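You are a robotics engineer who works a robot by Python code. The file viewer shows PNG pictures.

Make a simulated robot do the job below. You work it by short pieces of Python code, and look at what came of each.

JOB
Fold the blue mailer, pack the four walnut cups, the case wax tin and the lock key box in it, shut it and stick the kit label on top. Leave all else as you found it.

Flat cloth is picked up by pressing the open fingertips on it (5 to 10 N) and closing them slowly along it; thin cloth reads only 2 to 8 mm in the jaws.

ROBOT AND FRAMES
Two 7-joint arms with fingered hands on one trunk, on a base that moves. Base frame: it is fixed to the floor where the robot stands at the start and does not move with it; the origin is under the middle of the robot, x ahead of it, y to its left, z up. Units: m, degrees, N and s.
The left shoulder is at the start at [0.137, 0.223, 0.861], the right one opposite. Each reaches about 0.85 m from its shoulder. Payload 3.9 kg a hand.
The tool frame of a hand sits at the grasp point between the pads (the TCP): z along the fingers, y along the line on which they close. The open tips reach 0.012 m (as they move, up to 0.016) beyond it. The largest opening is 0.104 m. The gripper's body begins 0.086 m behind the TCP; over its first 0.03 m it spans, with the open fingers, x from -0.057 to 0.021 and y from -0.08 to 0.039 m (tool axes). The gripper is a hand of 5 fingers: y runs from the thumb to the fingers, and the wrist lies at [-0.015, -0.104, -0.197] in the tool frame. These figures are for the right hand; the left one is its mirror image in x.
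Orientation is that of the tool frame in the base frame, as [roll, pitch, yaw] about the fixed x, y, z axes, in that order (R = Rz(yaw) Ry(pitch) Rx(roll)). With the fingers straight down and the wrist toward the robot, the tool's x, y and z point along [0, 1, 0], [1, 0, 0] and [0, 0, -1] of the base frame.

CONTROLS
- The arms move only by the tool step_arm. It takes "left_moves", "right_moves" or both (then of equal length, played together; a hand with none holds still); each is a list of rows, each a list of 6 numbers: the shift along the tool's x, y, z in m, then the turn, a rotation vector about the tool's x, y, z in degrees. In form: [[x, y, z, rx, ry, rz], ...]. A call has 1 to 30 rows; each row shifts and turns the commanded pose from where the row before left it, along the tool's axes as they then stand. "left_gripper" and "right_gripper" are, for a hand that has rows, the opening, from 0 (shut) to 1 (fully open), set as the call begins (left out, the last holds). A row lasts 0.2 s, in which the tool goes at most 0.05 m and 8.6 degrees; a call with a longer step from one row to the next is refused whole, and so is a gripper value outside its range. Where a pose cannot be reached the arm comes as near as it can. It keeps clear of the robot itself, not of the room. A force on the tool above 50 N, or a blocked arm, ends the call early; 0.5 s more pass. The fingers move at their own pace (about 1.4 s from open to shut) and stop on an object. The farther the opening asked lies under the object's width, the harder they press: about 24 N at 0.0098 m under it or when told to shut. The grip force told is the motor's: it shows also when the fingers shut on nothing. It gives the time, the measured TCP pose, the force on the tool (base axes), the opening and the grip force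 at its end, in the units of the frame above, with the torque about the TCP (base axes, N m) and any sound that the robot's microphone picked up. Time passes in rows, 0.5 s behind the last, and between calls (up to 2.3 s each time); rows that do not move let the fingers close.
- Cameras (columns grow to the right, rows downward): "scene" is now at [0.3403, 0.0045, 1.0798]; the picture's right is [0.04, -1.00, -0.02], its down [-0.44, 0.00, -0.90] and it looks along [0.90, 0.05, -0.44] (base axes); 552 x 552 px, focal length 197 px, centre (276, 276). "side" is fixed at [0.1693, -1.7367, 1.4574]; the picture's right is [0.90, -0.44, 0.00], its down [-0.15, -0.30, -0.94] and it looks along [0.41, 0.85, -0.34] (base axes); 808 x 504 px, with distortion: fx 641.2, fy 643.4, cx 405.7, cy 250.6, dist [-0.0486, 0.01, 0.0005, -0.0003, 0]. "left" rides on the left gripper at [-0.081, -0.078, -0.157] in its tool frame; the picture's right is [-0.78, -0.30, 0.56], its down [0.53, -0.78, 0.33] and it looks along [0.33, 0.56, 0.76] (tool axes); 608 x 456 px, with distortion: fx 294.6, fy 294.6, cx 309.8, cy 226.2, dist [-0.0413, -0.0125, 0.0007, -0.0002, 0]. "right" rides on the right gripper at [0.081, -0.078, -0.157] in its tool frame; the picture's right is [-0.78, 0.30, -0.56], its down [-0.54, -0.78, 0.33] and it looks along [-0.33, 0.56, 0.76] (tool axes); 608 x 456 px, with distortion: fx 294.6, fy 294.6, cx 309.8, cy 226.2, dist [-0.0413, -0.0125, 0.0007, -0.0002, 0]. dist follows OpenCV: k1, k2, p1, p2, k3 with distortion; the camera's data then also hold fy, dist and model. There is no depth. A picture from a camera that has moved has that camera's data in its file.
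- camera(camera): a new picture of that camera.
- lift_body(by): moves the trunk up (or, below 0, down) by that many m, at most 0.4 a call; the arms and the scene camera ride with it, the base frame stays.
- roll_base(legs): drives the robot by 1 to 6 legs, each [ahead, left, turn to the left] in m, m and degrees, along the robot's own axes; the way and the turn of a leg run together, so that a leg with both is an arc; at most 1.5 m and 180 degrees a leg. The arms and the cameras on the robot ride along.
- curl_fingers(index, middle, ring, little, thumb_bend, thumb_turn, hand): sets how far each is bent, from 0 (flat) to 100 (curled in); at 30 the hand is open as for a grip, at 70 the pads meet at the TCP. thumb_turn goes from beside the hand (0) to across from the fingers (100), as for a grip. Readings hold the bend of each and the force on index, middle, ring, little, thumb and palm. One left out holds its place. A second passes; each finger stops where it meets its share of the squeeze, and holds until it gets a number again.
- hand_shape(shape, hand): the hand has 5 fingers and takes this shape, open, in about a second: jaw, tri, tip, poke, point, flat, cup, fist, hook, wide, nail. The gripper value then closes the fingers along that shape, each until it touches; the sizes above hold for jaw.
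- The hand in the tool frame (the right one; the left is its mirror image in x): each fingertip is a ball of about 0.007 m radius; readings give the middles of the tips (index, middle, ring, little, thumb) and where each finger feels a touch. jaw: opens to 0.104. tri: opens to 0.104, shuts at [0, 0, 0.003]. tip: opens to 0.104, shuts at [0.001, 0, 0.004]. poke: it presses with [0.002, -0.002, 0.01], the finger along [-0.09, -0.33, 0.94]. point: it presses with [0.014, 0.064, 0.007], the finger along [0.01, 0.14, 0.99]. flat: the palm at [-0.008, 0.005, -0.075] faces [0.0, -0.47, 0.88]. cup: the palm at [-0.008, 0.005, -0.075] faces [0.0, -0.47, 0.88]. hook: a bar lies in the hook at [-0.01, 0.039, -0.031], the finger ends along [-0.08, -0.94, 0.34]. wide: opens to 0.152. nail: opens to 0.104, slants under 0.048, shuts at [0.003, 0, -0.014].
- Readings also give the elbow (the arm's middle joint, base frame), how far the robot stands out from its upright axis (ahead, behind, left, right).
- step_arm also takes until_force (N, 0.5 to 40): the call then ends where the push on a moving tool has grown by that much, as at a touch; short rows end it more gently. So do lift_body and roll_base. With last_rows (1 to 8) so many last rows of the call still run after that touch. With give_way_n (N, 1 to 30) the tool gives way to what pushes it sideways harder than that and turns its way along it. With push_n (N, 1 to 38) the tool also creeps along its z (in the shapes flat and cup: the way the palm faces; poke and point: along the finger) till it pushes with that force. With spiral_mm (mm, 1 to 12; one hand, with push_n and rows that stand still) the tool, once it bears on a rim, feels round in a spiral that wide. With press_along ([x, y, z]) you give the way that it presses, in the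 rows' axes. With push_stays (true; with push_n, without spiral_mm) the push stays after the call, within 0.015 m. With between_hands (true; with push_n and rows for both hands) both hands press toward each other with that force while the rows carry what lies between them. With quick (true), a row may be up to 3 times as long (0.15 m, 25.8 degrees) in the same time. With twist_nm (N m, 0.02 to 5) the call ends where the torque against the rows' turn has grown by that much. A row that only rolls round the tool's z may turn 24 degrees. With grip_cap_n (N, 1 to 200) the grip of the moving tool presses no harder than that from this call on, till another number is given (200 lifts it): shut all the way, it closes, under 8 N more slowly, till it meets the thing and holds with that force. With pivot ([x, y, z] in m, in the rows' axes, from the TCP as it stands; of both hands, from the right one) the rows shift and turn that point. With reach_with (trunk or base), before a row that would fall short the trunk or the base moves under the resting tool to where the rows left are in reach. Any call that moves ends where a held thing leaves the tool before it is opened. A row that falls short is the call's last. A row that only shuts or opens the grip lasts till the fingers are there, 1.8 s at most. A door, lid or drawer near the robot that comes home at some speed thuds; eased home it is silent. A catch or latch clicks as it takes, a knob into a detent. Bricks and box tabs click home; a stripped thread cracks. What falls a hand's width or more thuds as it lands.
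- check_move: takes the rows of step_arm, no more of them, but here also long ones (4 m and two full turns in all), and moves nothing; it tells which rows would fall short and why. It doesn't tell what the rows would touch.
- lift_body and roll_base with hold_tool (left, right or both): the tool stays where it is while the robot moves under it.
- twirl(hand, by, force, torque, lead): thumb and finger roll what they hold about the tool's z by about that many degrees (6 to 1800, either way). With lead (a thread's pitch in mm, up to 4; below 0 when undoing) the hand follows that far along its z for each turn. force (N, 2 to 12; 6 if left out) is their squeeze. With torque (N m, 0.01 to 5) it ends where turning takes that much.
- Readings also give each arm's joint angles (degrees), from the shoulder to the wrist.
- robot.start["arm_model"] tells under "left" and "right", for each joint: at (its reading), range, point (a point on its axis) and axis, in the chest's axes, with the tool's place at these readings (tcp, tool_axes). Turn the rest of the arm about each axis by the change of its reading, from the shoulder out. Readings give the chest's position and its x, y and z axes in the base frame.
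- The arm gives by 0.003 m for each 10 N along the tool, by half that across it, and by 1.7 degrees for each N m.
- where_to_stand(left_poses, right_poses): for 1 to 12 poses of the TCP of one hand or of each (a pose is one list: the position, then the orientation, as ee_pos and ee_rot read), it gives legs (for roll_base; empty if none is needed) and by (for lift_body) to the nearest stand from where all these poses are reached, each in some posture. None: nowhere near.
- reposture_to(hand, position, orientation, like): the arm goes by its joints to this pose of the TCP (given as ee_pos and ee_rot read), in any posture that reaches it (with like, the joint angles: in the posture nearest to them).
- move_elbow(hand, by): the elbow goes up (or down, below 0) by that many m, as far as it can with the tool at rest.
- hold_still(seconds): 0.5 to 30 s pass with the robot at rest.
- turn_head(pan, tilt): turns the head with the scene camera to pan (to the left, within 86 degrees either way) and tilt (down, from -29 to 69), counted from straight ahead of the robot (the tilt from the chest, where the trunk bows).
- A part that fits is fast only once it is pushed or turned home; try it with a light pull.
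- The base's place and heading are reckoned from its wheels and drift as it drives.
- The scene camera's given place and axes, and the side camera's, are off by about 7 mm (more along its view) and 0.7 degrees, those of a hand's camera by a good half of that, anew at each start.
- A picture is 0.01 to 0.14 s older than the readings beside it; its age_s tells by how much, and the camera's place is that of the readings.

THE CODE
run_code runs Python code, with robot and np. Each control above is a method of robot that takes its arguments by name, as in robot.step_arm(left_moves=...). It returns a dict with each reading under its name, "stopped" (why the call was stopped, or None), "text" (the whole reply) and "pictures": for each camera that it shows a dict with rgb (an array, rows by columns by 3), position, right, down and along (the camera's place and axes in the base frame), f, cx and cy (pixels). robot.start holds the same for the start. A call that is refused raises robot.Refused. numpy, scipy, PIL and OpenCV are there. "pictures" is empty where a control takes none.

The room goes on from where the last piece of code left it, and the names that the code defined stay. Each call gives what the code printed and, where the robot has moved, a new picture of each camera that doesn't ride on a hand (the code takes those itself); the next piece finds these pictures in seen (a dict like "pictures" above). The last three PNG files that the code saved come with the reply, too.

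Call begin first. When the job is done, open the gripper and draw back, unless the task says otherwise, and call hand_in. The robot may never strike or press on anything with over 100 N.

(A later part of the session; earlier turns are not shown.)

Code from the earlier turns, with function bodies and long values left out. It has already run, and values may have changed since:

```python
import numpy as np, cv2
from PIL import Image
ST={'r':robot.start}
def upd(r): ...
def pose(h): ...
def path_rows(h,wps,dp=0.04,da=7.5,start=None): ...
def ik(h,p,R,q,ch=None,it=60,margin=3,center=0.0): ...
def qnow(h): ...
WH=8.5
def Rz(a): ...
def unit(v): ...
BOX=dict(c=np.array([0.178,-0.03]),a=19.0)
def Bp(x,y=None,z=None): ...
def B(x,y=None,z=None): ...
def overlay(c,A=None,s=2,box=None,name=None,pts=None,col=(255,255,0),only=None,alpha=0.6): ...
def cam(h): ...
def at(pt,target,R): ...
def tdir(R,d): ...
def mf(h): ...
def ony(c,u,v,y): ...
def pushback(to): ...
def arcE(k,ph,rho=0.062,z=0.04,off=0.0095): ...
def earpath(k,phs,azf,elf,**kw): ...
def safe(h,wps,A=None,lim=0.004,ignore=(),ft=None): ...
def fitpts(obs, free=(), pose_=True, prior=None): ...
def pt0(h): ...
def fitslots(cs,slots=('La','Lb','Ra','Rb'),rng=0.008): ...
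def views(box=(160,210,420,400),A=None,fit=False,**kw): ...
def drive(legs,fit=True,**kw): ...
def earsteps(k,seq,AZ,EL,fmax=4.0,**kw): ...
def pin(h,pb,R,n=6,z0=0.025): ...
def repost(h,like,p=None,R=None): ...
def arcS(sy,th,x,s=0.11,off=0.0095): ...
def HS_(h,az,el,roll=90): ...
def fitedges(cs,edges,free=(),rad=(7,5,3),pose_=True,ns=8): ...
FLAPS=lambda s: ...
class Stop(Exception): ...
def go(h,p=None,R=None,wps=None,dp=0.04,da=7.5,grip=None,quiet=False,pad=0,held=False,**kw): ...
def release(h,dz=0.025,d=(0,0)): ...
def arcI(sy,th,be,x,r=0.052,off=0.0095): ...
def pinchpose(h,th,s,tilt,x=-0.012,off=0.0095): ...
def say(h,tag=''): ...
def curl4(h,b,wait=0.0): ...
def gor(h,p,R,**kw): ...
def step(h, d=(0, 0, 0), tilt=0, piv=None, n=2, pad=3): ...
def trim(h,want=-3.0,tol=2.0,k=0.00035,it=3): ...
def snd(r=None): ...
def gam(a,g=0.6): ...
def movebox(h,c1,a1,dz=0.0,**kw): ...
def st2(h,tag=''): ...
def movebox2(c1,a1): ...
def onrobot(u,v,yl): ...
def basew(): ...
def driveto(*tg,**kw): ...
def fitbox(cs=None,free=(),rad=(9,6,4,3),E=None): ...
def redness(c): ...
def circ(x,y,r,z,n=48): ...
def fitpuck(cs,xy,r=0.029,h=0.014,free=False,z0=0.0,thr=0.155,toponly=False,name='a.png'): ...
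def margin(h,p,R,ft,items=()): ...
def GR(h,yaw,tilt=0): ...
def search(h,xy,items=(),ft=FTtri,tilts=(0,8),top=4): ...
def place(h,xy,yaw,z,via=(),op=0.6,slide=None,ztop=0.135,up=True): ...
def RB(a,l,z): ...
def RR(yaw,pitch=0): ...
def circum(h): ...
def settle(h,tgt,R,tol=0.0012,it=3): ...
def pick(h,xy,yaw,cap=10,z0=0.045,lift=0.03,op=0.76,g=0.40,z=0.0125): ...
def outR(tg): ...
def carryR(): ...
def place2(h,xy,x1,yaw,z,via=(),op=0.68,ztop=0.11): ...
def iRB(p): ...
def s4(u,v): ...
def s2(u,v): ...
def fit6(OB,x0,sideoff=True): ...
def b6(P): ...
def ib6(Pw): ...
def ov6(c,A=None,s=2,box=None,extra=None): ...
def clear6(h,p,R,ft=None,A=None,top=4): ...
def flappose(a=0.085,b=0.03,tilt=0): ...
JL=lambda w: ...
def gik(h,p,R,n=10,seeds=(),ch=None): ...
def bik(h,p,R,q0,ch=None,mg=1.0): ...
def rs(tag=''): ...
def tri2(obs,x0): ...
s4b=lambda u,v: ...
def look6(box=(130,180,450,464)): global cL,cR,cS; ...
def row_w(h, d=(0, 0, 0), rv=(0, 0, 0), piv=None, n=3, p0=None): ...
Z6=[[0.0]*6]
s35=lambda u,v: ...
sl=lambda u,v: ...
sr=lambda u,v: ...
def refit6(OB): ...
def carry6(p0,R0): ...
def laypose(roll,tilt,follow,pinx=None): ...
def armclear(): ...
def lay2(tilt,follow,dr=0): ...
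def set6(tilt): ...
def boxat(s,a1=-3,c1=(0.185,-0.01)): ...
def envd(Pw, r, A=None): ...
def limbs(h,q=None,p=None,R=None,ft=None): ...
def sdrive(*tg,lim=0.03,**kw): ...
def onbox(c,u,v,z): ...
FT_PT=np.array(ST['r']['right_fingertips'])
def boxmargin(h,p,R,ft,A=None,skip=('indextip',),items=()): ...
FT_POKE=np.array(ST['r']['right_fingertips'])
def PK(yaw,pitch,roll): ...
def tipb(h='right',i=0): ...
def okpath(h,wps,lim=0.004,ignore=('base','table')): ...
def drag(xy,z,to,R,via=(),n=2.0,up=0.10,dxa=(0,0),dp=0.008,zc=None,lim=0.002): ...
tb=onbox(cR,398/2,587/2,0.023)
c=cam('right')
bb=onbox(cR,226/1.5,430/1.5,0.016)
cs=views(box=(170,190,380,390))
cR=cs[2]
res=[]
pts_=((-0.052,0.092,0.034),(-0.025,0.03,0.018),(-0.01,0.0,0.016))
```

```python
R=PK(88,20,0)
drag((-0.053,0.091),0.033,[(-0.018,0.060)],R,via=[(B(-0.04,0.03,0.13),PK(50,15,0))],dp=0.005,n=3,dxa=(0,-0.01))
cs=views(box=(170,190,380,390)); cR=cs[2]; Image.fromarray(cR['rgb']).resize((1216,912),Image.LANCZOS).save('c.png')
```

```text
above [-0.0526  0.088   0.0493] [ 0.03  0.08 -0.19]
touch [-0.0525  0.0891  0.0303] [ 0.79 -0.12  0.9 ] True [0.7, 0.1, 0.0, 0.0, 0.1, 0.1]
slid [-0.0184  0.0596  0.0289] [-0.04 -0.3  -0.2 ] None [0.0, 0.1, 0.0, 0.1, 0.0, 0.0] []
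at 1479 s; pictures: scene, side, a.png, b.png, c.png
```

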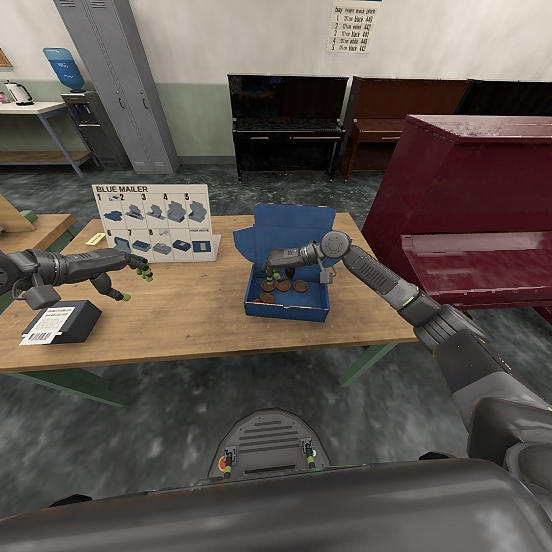

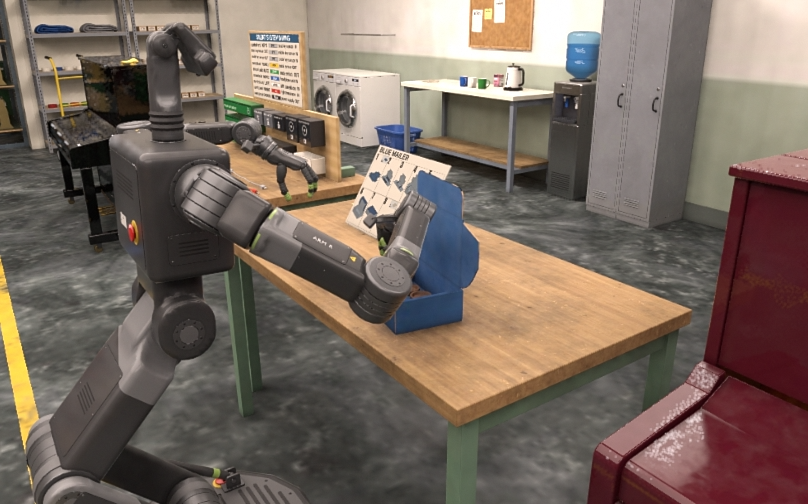

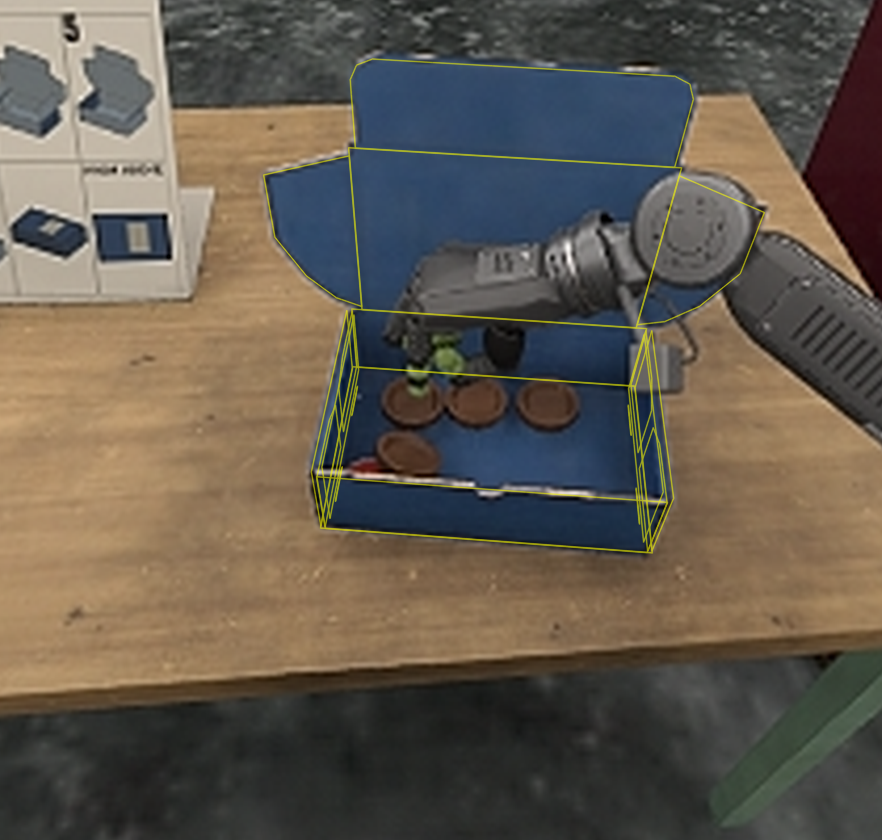

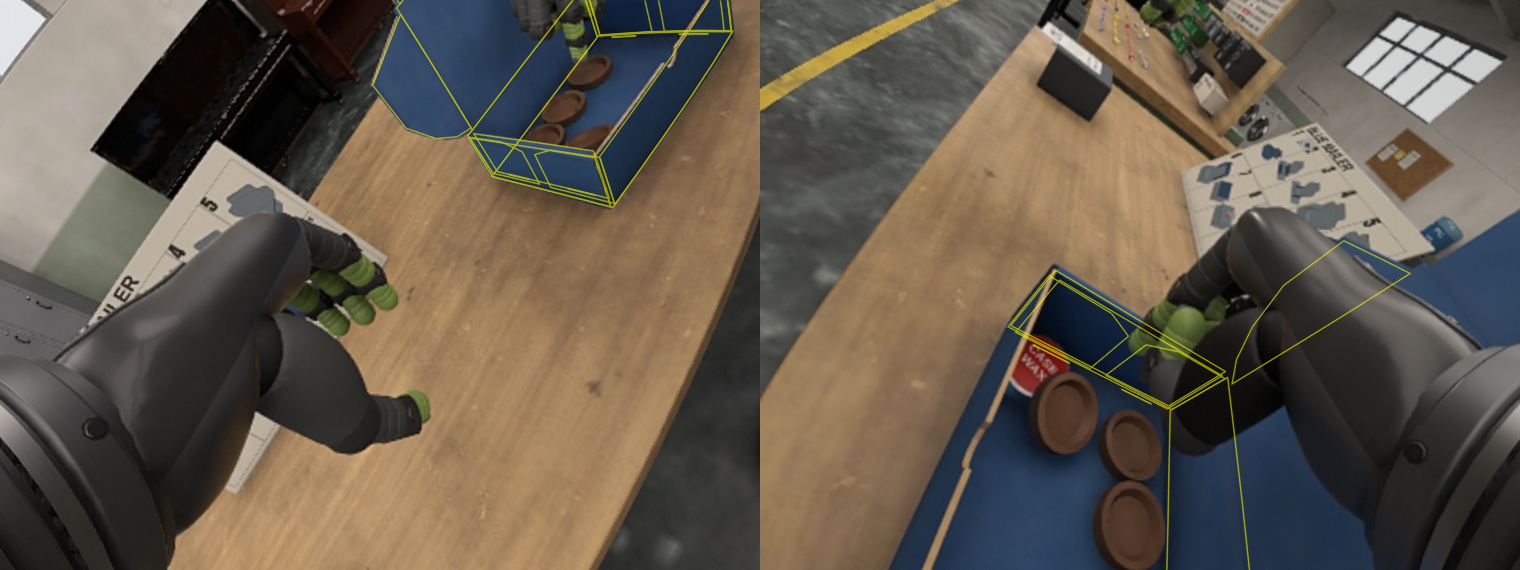

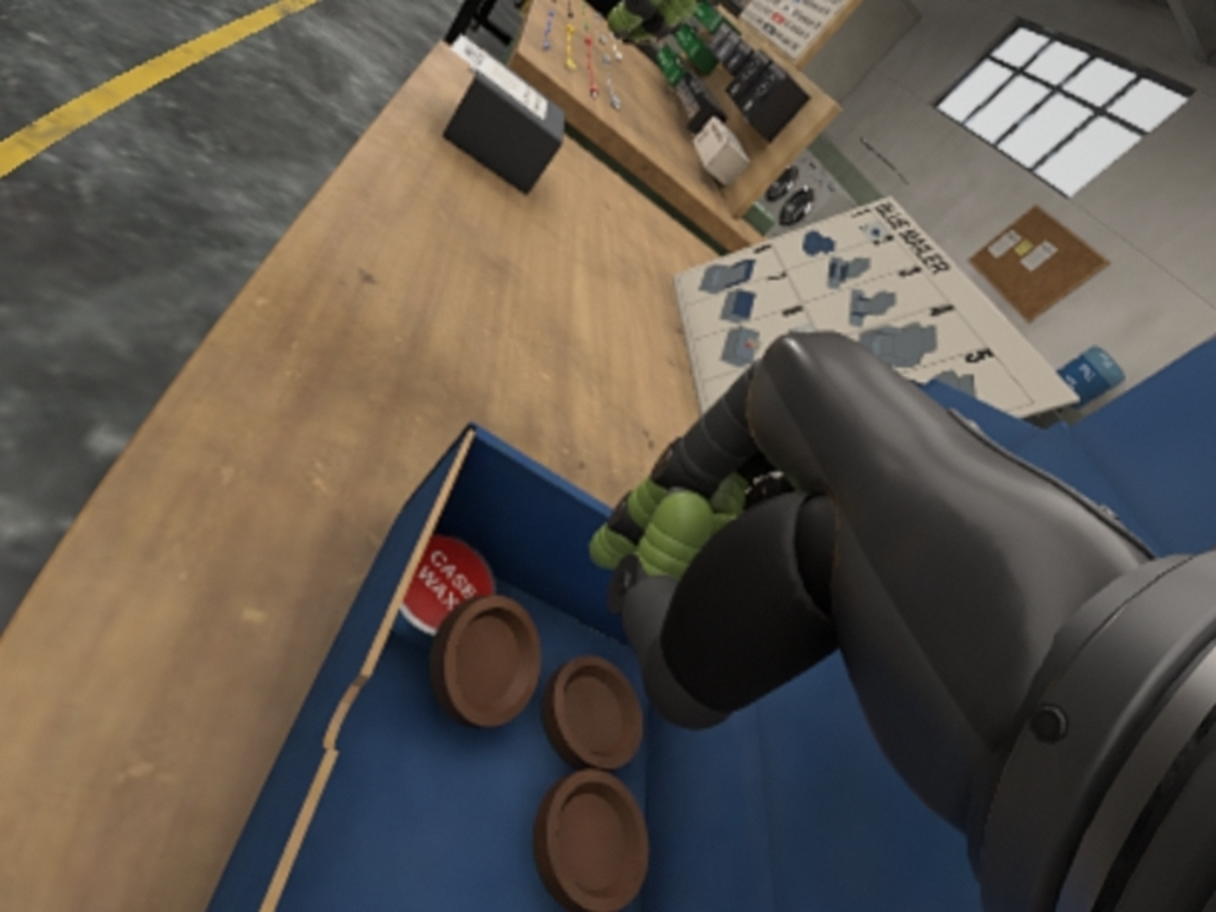

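```python
cR=cs[2]; tb=onbox(cR,493/2,660/2,0.026); tin=onbox(cR,447/2,582/2,0.021); print(tb,tin)
drag(tb+[0.001,-0.002],0.024,[(-0.012,0.03),(-0.006,-0.028)],PK(85,12,0),dp=0.004,zc=0.016,n=2,up=0.085)
c=cam('right'); Image.fromarray(c['rgb']).resize((912,684),Image.LANCZOS).save('a.png')
drag((-0.052,0.090),0.028,[(-0.006,0.048)],PK(88,20,0),dp=0.005,n=3,dxa=(0,-0.01))
cR=cam('right'); Image.fromarray(cR['rgb']).resize((1216,912),Image.LANCZOS).save('c.png')
```

```text
[-0.0274  0.0684] [-0.0575  0.0985]
above [-0.0233  0.0659  0.0409] [ 0.22 -0.01 -0.91]
touch [-0.0275  0.0646  0.0264] [ 0.63 -0.5   1.4 ] True [1.0, 0.0, 0.0, 0.1, 0.1, 0.0]
slid [-0.0051 -0.0296  0.0077] [ 0.38 -0.16  1.2 ] None [0.0, 0.0, 0.0, 0.0, 0.0, 0.0] []
above [-0.0528  0.0911  0.0451] [ 0.06 -0.23 -0.18]
touch [-0.0509  0.0896  0.0243] [-0.73  0.51  0.9 ] True [0.4, 0.0, 0.0, 0.0, 0.0, 0.0]
slid [-0.008   0.0414  0.0157] [ 0.25  0.97 -0.5 ] None [0.1, 0.0, 0.0, 0.0, 0.0, 0.0] []
at 1501 s; pictures: scene, side, a.png, c.png
```

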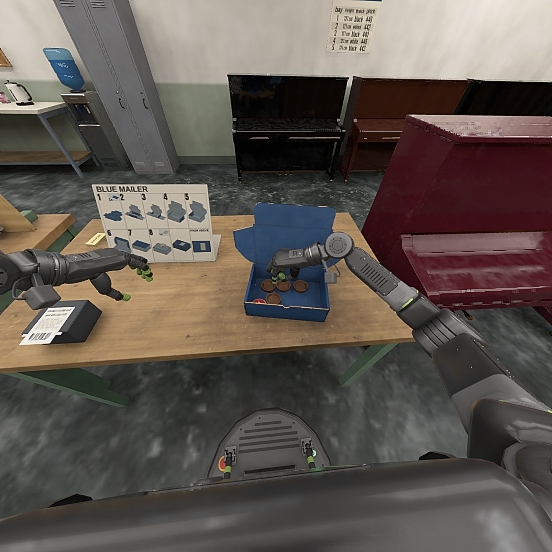

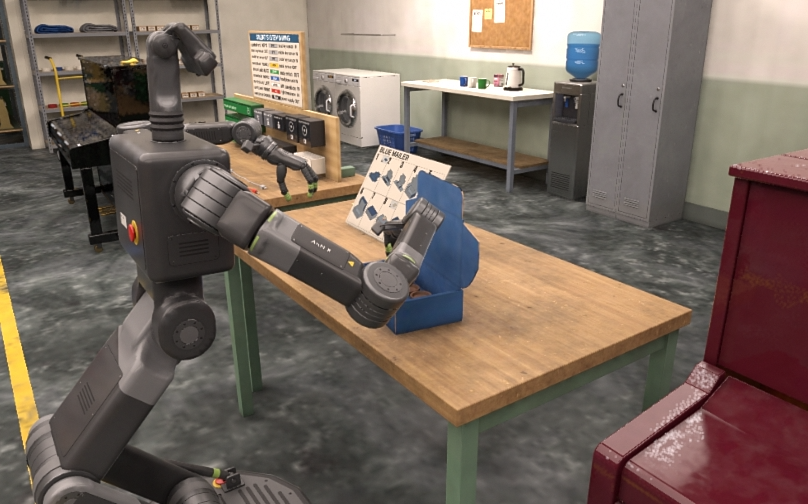

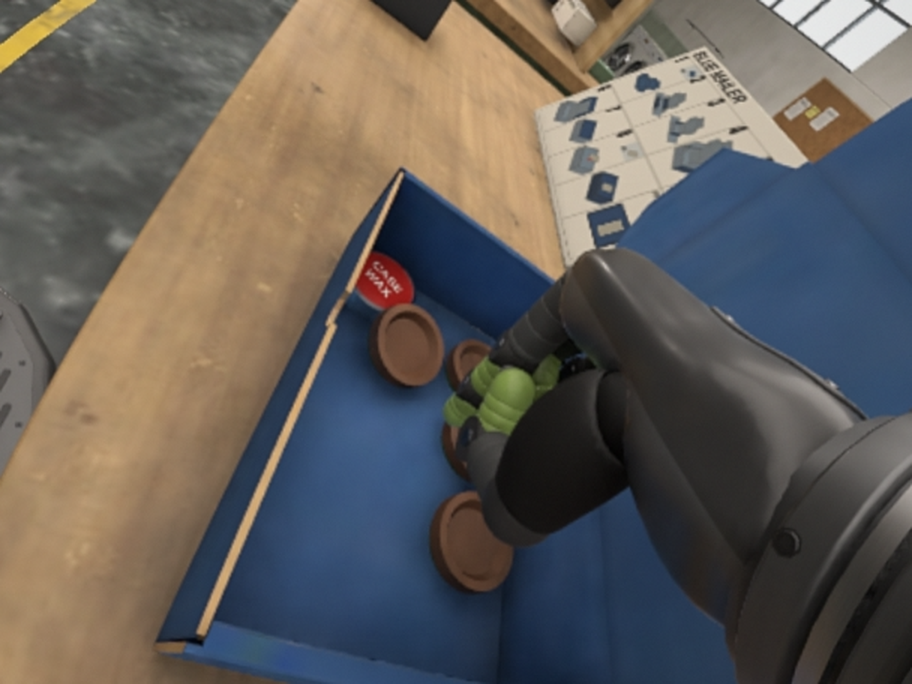

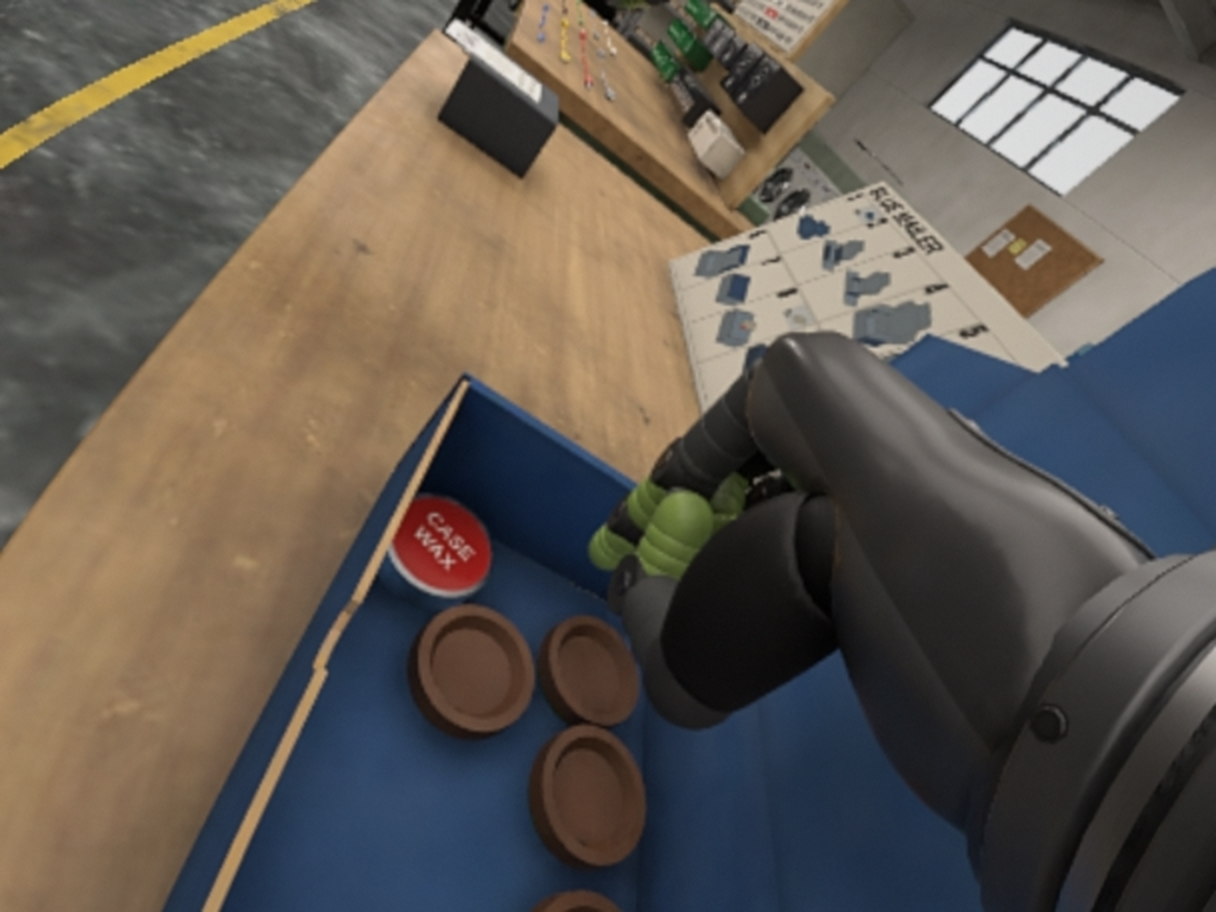

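```python
def drag(xy,z,to,R,via=(),n=2.0,up=0.10,dxa=(0,0),dp=0.008,zc=None,lim=0.002,pre=0.0015):
    T=FT_POKE[0]; P=lambda x,y,z_: at(T,Bp(x,y,z_),R)
    w=list(via)+[(P(xy[0]+dxa[0],xy[1]+dxa[1],0.105),R),(P(xy[0],xy[1],z+0.014),R)]
    okpath('right',w+[(P(xy[0],xy[1],z),R)]+[(P(t_[0],t_[1],zc or z),R) for t_ in to],lim=lim)
    go('right',wps=w,dp=0.02,quiet=True,pad=2); print('above',tipb().round(4),mf('right'))
    r=go('right',P(xy[0],xy[1],z-0.007),R,dp=0.003,until_force=2.0,quiet=True); print('touch',tipb().round(4),mf('right'),r['stopped'] is not None,r['right_finger forces'])
    zz=tipb()[2]; rows=path_rows('right',[(P(t_[0],t_[1],zz),R) for t_ in to],dp,5); assert len(rows)<=23,len(rows)
    r=upd(robot.step_arm(right_moves=Z6*7+rows,push_n=n,press_along=tdir(R,(0,0,-1)))); print('slid',tipb().round(4),mf('right'),r['stopped'],r['right_finger forces'],snd()[:-1])
    p,_=pose('right'); gor('right',p+[0,0,0.02],R,dp=0.01,quiet=True); gor('right',p+Rz(WH+BOX['a'])@[-0.02,0,up],R,dp=0.025,quiet=True)
cs=fitbox(free=('Lid',)); cR=cs[2]
tb=onbox(cR,472/2,668/2,0.016); tin=onbox(cR,440/2,543/2,0.021); print(tb,tin,onbox(cR,593/2,668/2,0.016),onbox(cR,590/2,795/2,0.016))
drag(tb+[0.0,-0.003],0.016,[(-0.012,0.01),(-0.006,-0.030)],PK(85,12,0),dp=0.006,n=3,up=0.085)
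cR=cam('right'); Image.fromarray(cR['rgb']).resize((912,684),Image.LANCZOS).save('a.png')
```

```text
edges {'c': array([ 0.1787, -0.0205]), 'a': -9.675234785741104} {'Lid': 2.8} 106 0.6
[-0.0242  0.0455] [-0.0581  0.093 ] [0.0377 0.0718] [0.0433 0.0135]
above [-0.0248  0.039   0.0287] [-0.41 -0.1  -0.32]
touch [-0.0236  0.0388  0.0157] [0.03 0.2  0.  ] True [0.0, 0.1, 0.1, 0.0, 0.0, 0.0]
slid [-0.0078 -0.0326  0.0155] [-0.05  0.31  1.9 ] None [2.4, 0.0, 0.1, 0.1, 0.0, 0.1] []
at 1511 s; pictures: scene, side, a.png
```

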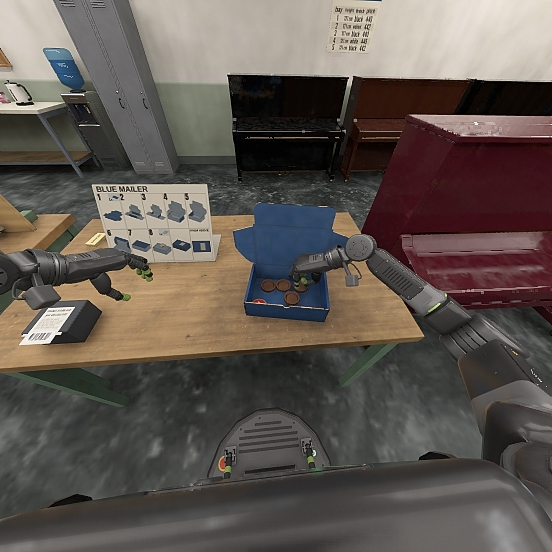

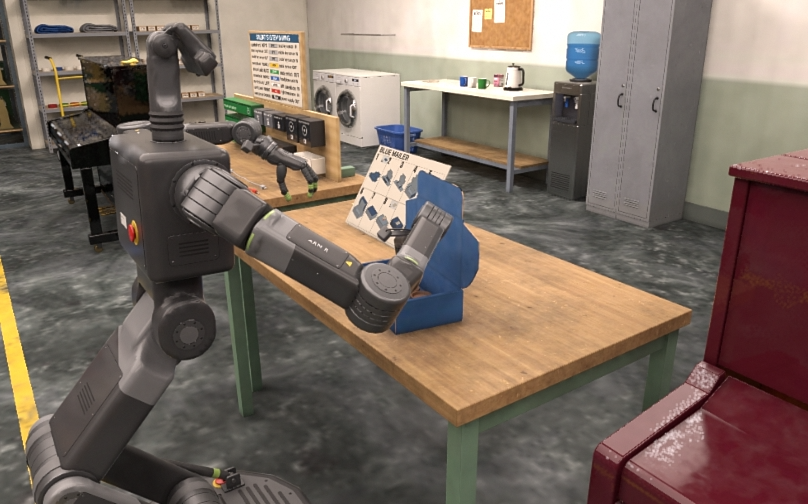

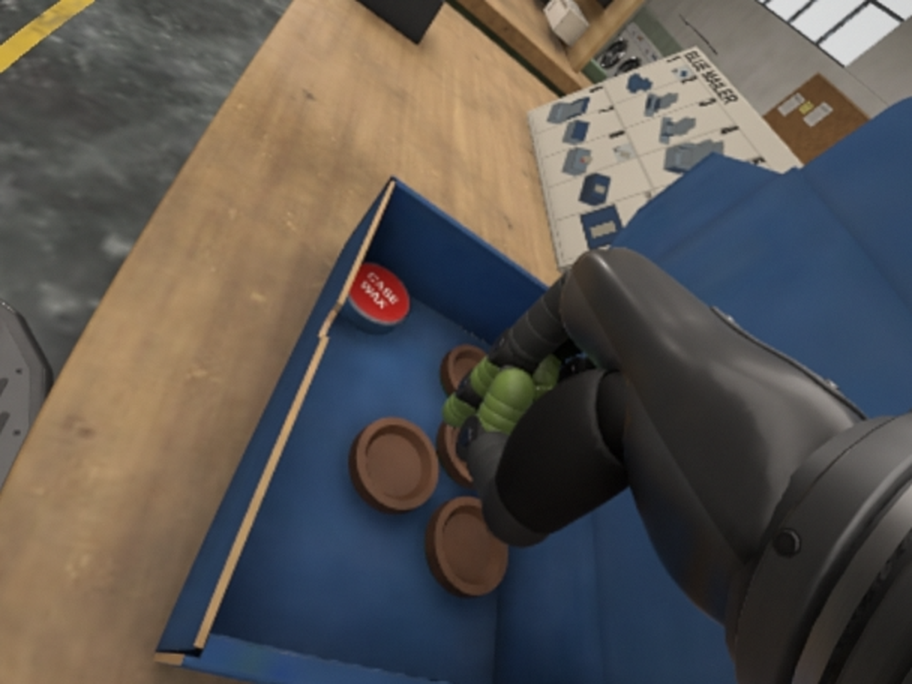

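```python
drag((-0.053,0.089),0.026,[(-0.012,0.046)],PK(88,20,0),dp=0.004,n=3.5,dxa=(0,-0.01))
w=[(B(-0.06,-0.03,0.15),PK(40,10,0))]; okpath('right',w); go('right',wps=w,quiet=True,pad=2)
cs=fitbox(free=('Lid',)); cs=views(box=(170,190,380,390)); cR=cs[2]; Image.fromarray(cR['rgb']).resize((1216,912),Image.LANCZOS).save('c.png')
```

```text
above [-0.054   0.0881  0.0419] [ 0.08 -0.06 -0.15]
touch [-0.0525  0.0856  0.0239] [-0.61 -0.01  0.6 ] True [0.5, 0.0, 0.0, 0.0, 0.0, 0.0]
slid [-0.0139  0.0418  0.0182] [-0.63 -0.82  0.5 ] None [0.0, 0.0, 0.1, 0.0, 0.1, 0.1] []
edges {'c': array([ 0.178 , -0.0209]), 'a': -9.348836385002965} {'Lid': 2.5} 151 0.63
at 1525 s; pictures: scene, side, a.png, b.png, c.png
```

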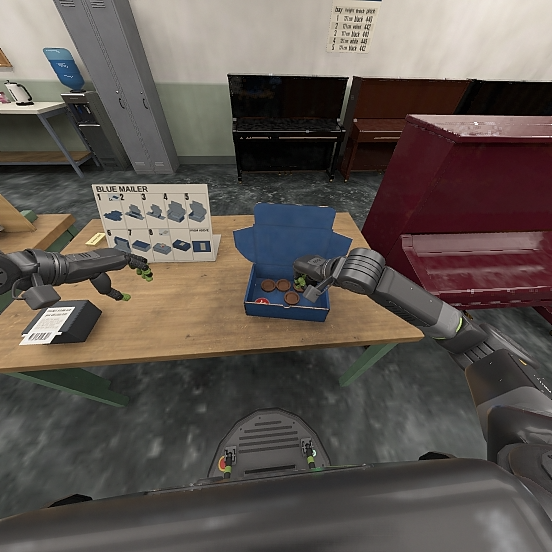

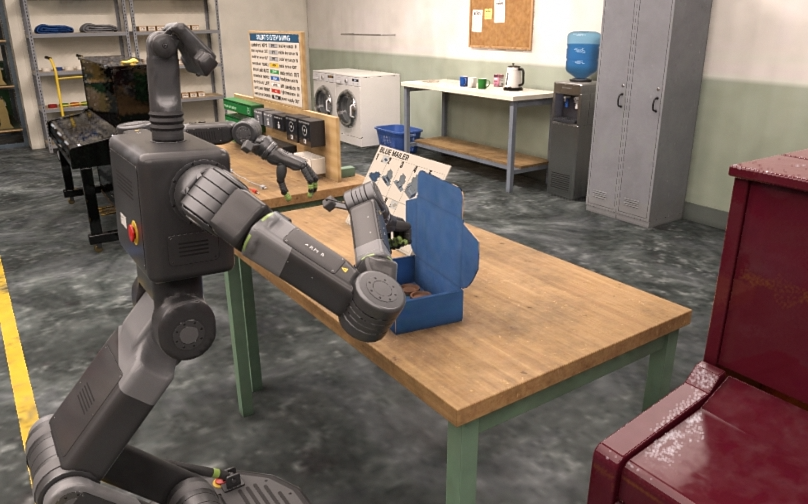

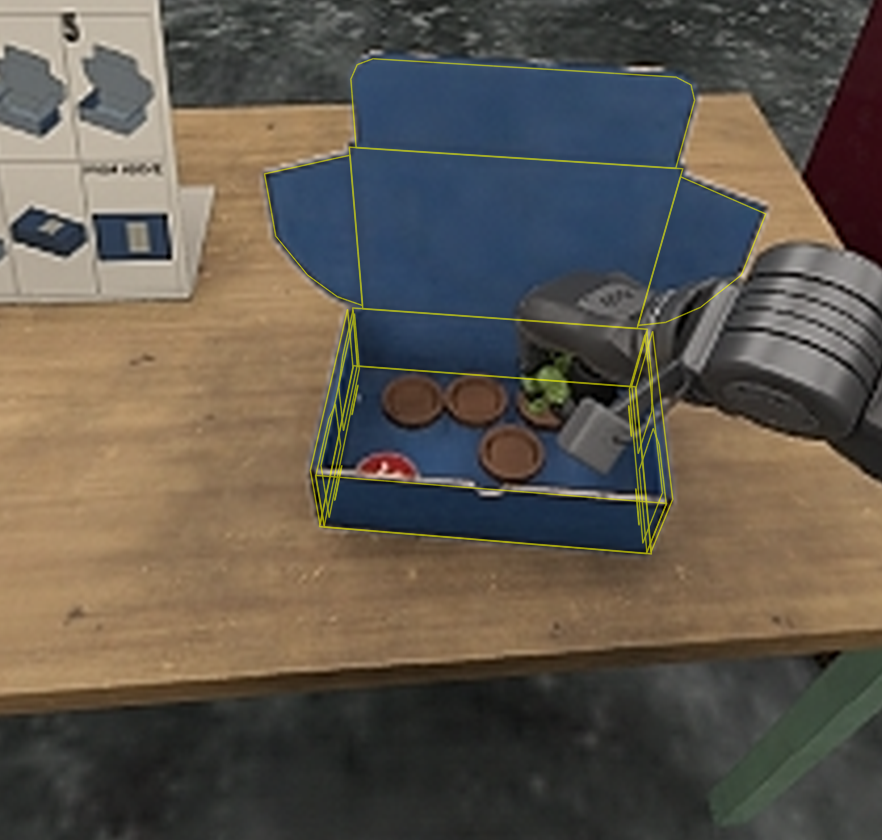

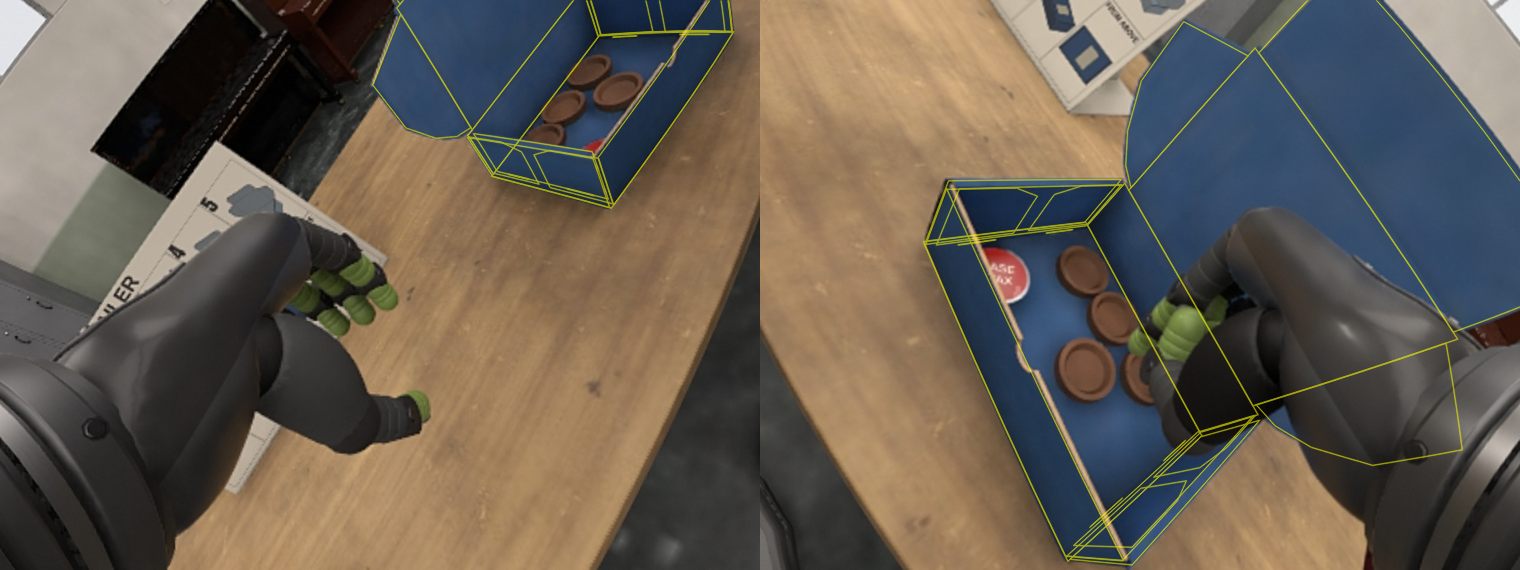

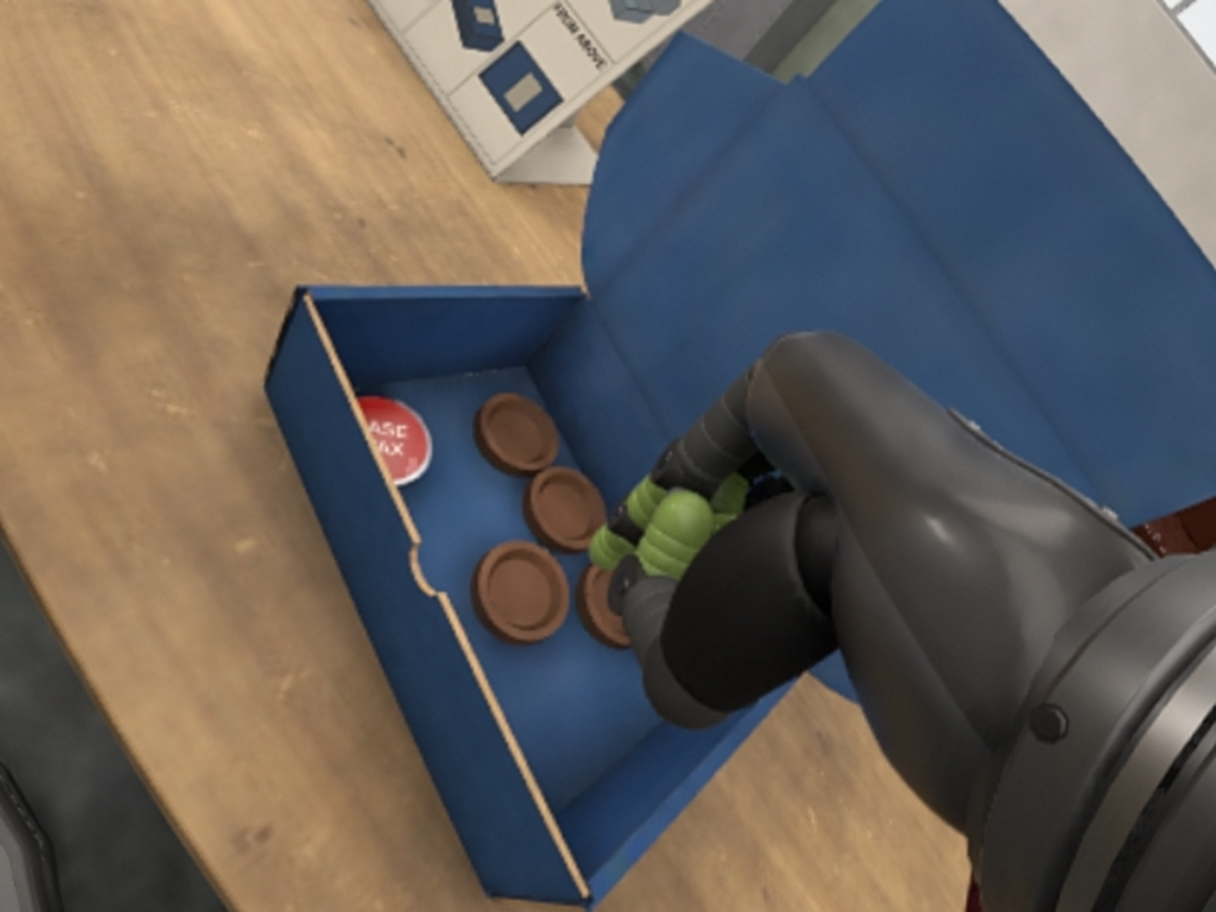

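```python
tin=onbox(cR,384/2,440/2,0.021); print(tin)
drag(tin+[-0.002,0.003],0.025,[(-0.012,0.050)],PK(88,18,0),via=[(B(-0.04,0.03,0.13),PK(65,15,0))],dp=0.003,n=8,dxa=(0,-0.01))
w=[(B(-0.05,-0.02,0.15),PK(55,10,0))]; okpath('right',w); go('right',wps=w,quiet=True,pad=2)
cs=fitbox(free=('Lid',)); cR=cs[2]; Image.fromarray(overlay(cR,s=2)).save('c.png')
```

```text
[-0.0488  0.0815]
above [-0.0507  0.0816  0.0398] [ 0.1   0.13 -0.12]
touch [-0.0506  0.0805  0.0236] [-0.39 -0.55  0.8 ] True [0.4, 0.1, 0.0, 0.1, 0.0, 0.0]
slid [-0.0122  0.0487  0.0084] [ 0.49 -0.07 -0.5 ] None [0.1, 0.0, 0.0, 0.1, 0.1, 0.1] []
edges {'c': array([ 0.1782, -0.021 ]), 'a': -8.892032722624583} {'Lid': 2.1} 135 0.66
at 1541 s; pictures: scene, side, c.png
```

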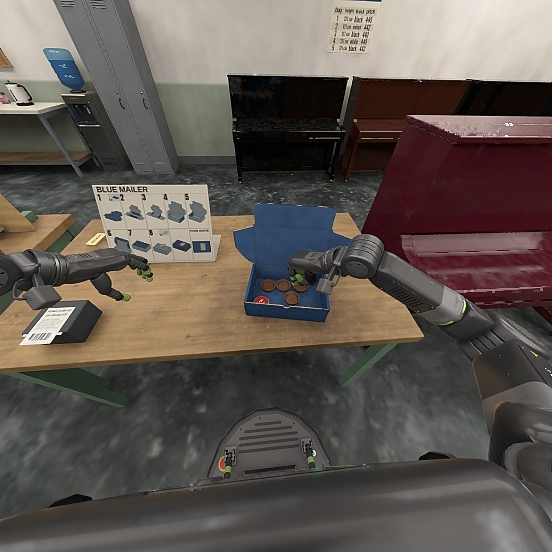

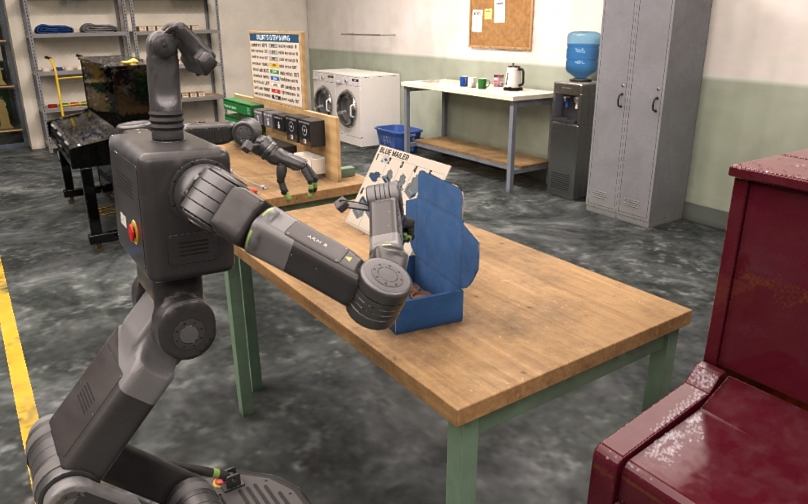

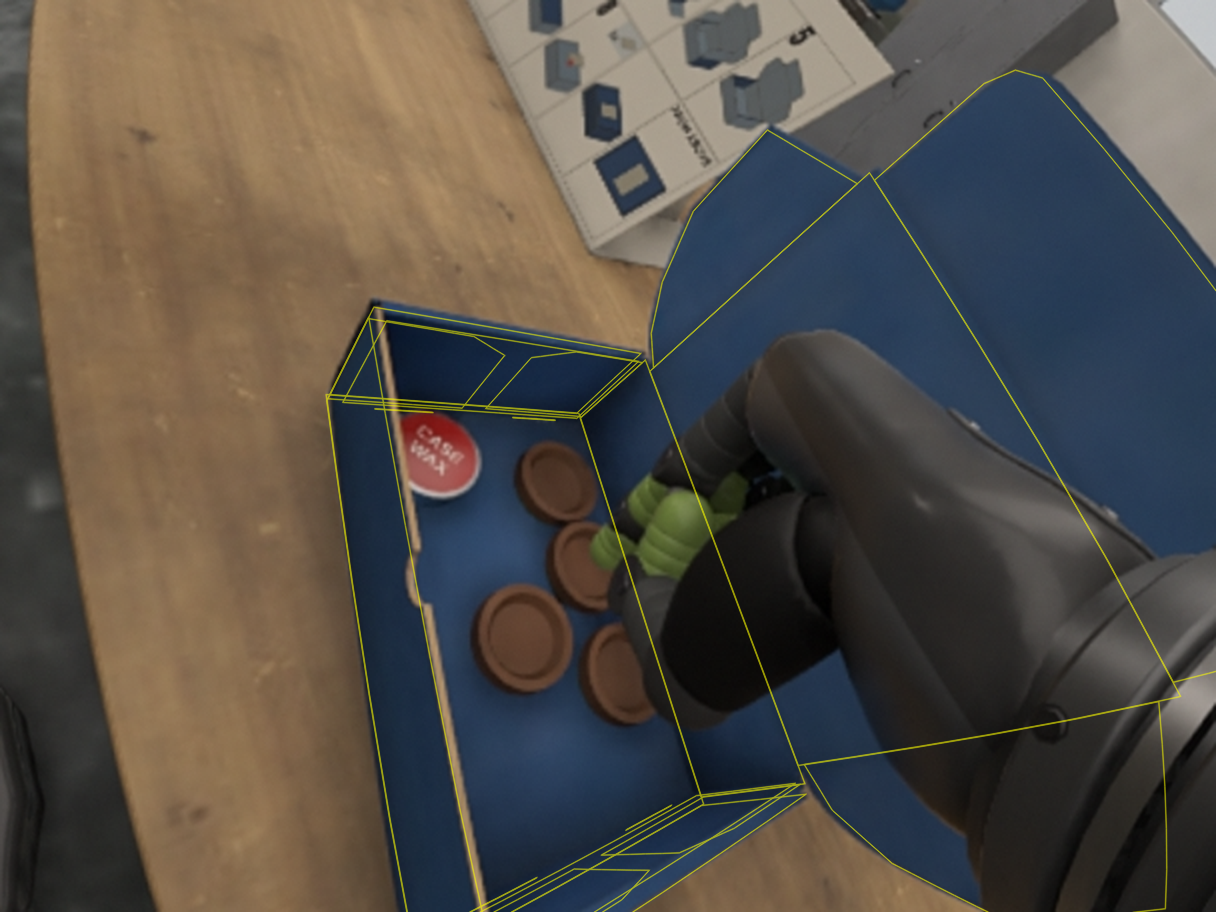

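```python
tin=onbox(cR,437/2,454/2,0.021); print(tin)
d=unit(np.array([-1,1.])); t0=np.r_[tin+d*0.039,0.017]; print(t0)
for nm_,FT in (('poke',FT_POKE),('point',FT_PT)):
    res=[]
    for yaw in (60,75,90,105,120):
        for pitch in ((10,20,30,40) if nm_=='poke' else (-40,-30,-20)):
            for roll in (-20,-10,0,10,20):
                R=PK(yaw,pitch,roll); m=boxmargin('right',at(FT[0],Bp(*t0),R),R,FT,items=[(tin[0],tin[1],0.0275,0.021)])
                res.append((m[0],yaw,pitch,roll,round(1000*m[0]),m[1]))
    for x in sorted(res,key=lambda t:-t[0])[:6]:
        R=PK(*x[1:4]); q,e1,e2=ik('right',at(FT[0],Bp(*t0),R),R,qnow('right')); print(nm_,x[1:],round(e1+e2*0.003,3),q.round())
```

```text
[-0.0398  0.0869]
[-0.0674  0.1145  0.017 ]
poke (105, 40, 10, -4, 'IL-middle') 0.0 [ 50.  12. -50.  45. 121. -79. -91.]
poke (75, 30, 20, -4, 'F-thumb') 0.0 [ 42.  24. -52.  75. 108. -48. -56.]
poke (120, 30, -20, -6, 'F-index') 0.0 [ 45.  22. -54.  72. 113. -59. -99.]
poke (105, 30, -10, -6, 'IL-middle') 0.0 [ 44.  25. -56.  77. 109. -50. -82.]
poke (60, 30, 0, -7, 'F-thumbtip') 0.0 [ 34.  30. -59. 102.  32. -27.  10.]
poke (120, 30, -10, -7, 'IL-middle') 0.0 [ 50.  17. -54.  62. 114. -70. -96.]
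point (120, -20, -20, 7, 'F-index') 0.0 [ 66.  24. -74.  83.  72. -68. -67.]
point (120, -20, -10, 6, 'IL-index') 0.0 [ 68.  20. -73.  75.  77. -75. -66.]
point (105, -20, -10, 6, 'IL-index') 0.0 [ 65.  24. -73.  85.  70. -74. -45.]
point (105, -20, 0, 5, 'IL-index') 0.0 [ 67.  20. -72.  76.  77. -80. -46.]
point (120, -20, 0, 5, 'IL-index') 0.0 [ 70.  15. -73.  64.  81. -82. -66.]
point (105, -20, 10, 5, 'IL-index') 0.0 [ 68.  16. -72.  65.  83. -85. -47.]
at 1541 s; pictures: none, as the robot has not moved
```

```python
pt0('right'); upd(robot.hold_still(seconds=1.0)); FT_PT=np.array(ST['r']['right_fingertips']); print(FT_PT[0])
best=None
pts_=[(-0.072,0.110,0.016),(-0.055,0.112,0.016),(-0.037,0.111,0.016),(-0.031,0.084,0.016)]
for yaw in (90,100,110):
    for pitch in (-25,-20,-15,-10):
        for roll in (-15,-10,-5,0):
            R=PK(yaw,pitch,roll); m=min(boxmargin('right',at(FT_PT[0],Bp(*pt),R),R,FT_PT,items=[(tin[0],tin[1],0.0275,0.021)] if i==0 else [])[0] for i,pt in enumerate(pts_[:3]))
            if best is None or m>best[0]: best=(m,yaw,pitch,roll)
print(best); R=PK(*best[1:]); P=lambda x,y,z: at(FT_PT[0],Bp(x,y,z),R)
w=[(P(-0.06,0.085,0.11),R),(P(-0.070,0.106,0.07),R),(P(-0.072,0.110,0.035),R)]
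okpath('right',w+[(P(*pt),R) for pt in pts_],lim=0.002)
go('right',wps=w,dp=0.02,da=6,quiet=True,pad=2); settle('right',w[-1][0],R); print(tipb().round(4),mf('right'),ST['r']['right_finger forces'])
r=go('right',P(*pts_[0]),R,dp=0.003,until_force=1.5,quiet=True); print(tipb().round(4),mf('right'),r['stopped'])
Image.fromarray(overlay(cam('right'),s=1.5)).save('a.png')
if tipb()[2]<0.020:
    for pt in pts_[1:]:
        r=go('right',P(*pt),R,dp=0.004,quiet=True,pad=1); print(tipb().round(4),mf('right'),r['right_finger forces'])
p,_=pose('right'); gor('right',p+[0,0,0.03],R,dp=0.01,quiet=True); gor('right',P(-0.035,0.04,0.115),R,dp=0.025,quiet=True,pad=2)
cs=fitbox(free=('Lid',)); cR=cs[2]; Image.fromarray(overlay(cR,s=2)).save('c.png'); overlay(cs[0],s=4.2,box=(170,190,380,390),name='b.png')
```

```text
right [[0.0123, 0.0982, -0.0276], [-0.0089, -0.0074, -0.0569], [-0.0249, -0.009, -0.0632], [-0.0381, -0.0103, -0.0665], [0.0226, 0.0365, -0.0353]]
[ 0.0119  0.0968 -0.0269]
(np.float64(0.00640454300366756), 110, -20, -5)
[-0.0715  0.1081  0.0338] [ 0.06  0.24 -0.13] [0.0, 0.0, 0.0, 0.0, 0.1, 0.0]
[-0.0728  0.1092  0.016 ] [-0.61 -0.72 -0.2 ] None
[-0.0536  0.1104  0.0138] [0.21 0.07 0.2 ] [0.0, 0.0, 0.0, 0.1, 0.0, 0.0]
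[-0.0347  0.1103  0.014 ] [-0.45  0.37 -0.4 ] [0.1, 0.1, 0.1, 0.0, 0.0, 0.1]
[-0.0315  0.0813  0.0142] [-0.01  0.61  0.4 ] [0.3, 0.1, 0.0, 0.0, 0.1, 0.1]
edges {'c': array([ 0.1789, -0.0218]), 'a': -9.238776832717907} {'Lid': 1.2} 102 0.63
at 1559 s; pictures: scene, side, a.png, c.png, b.png
```

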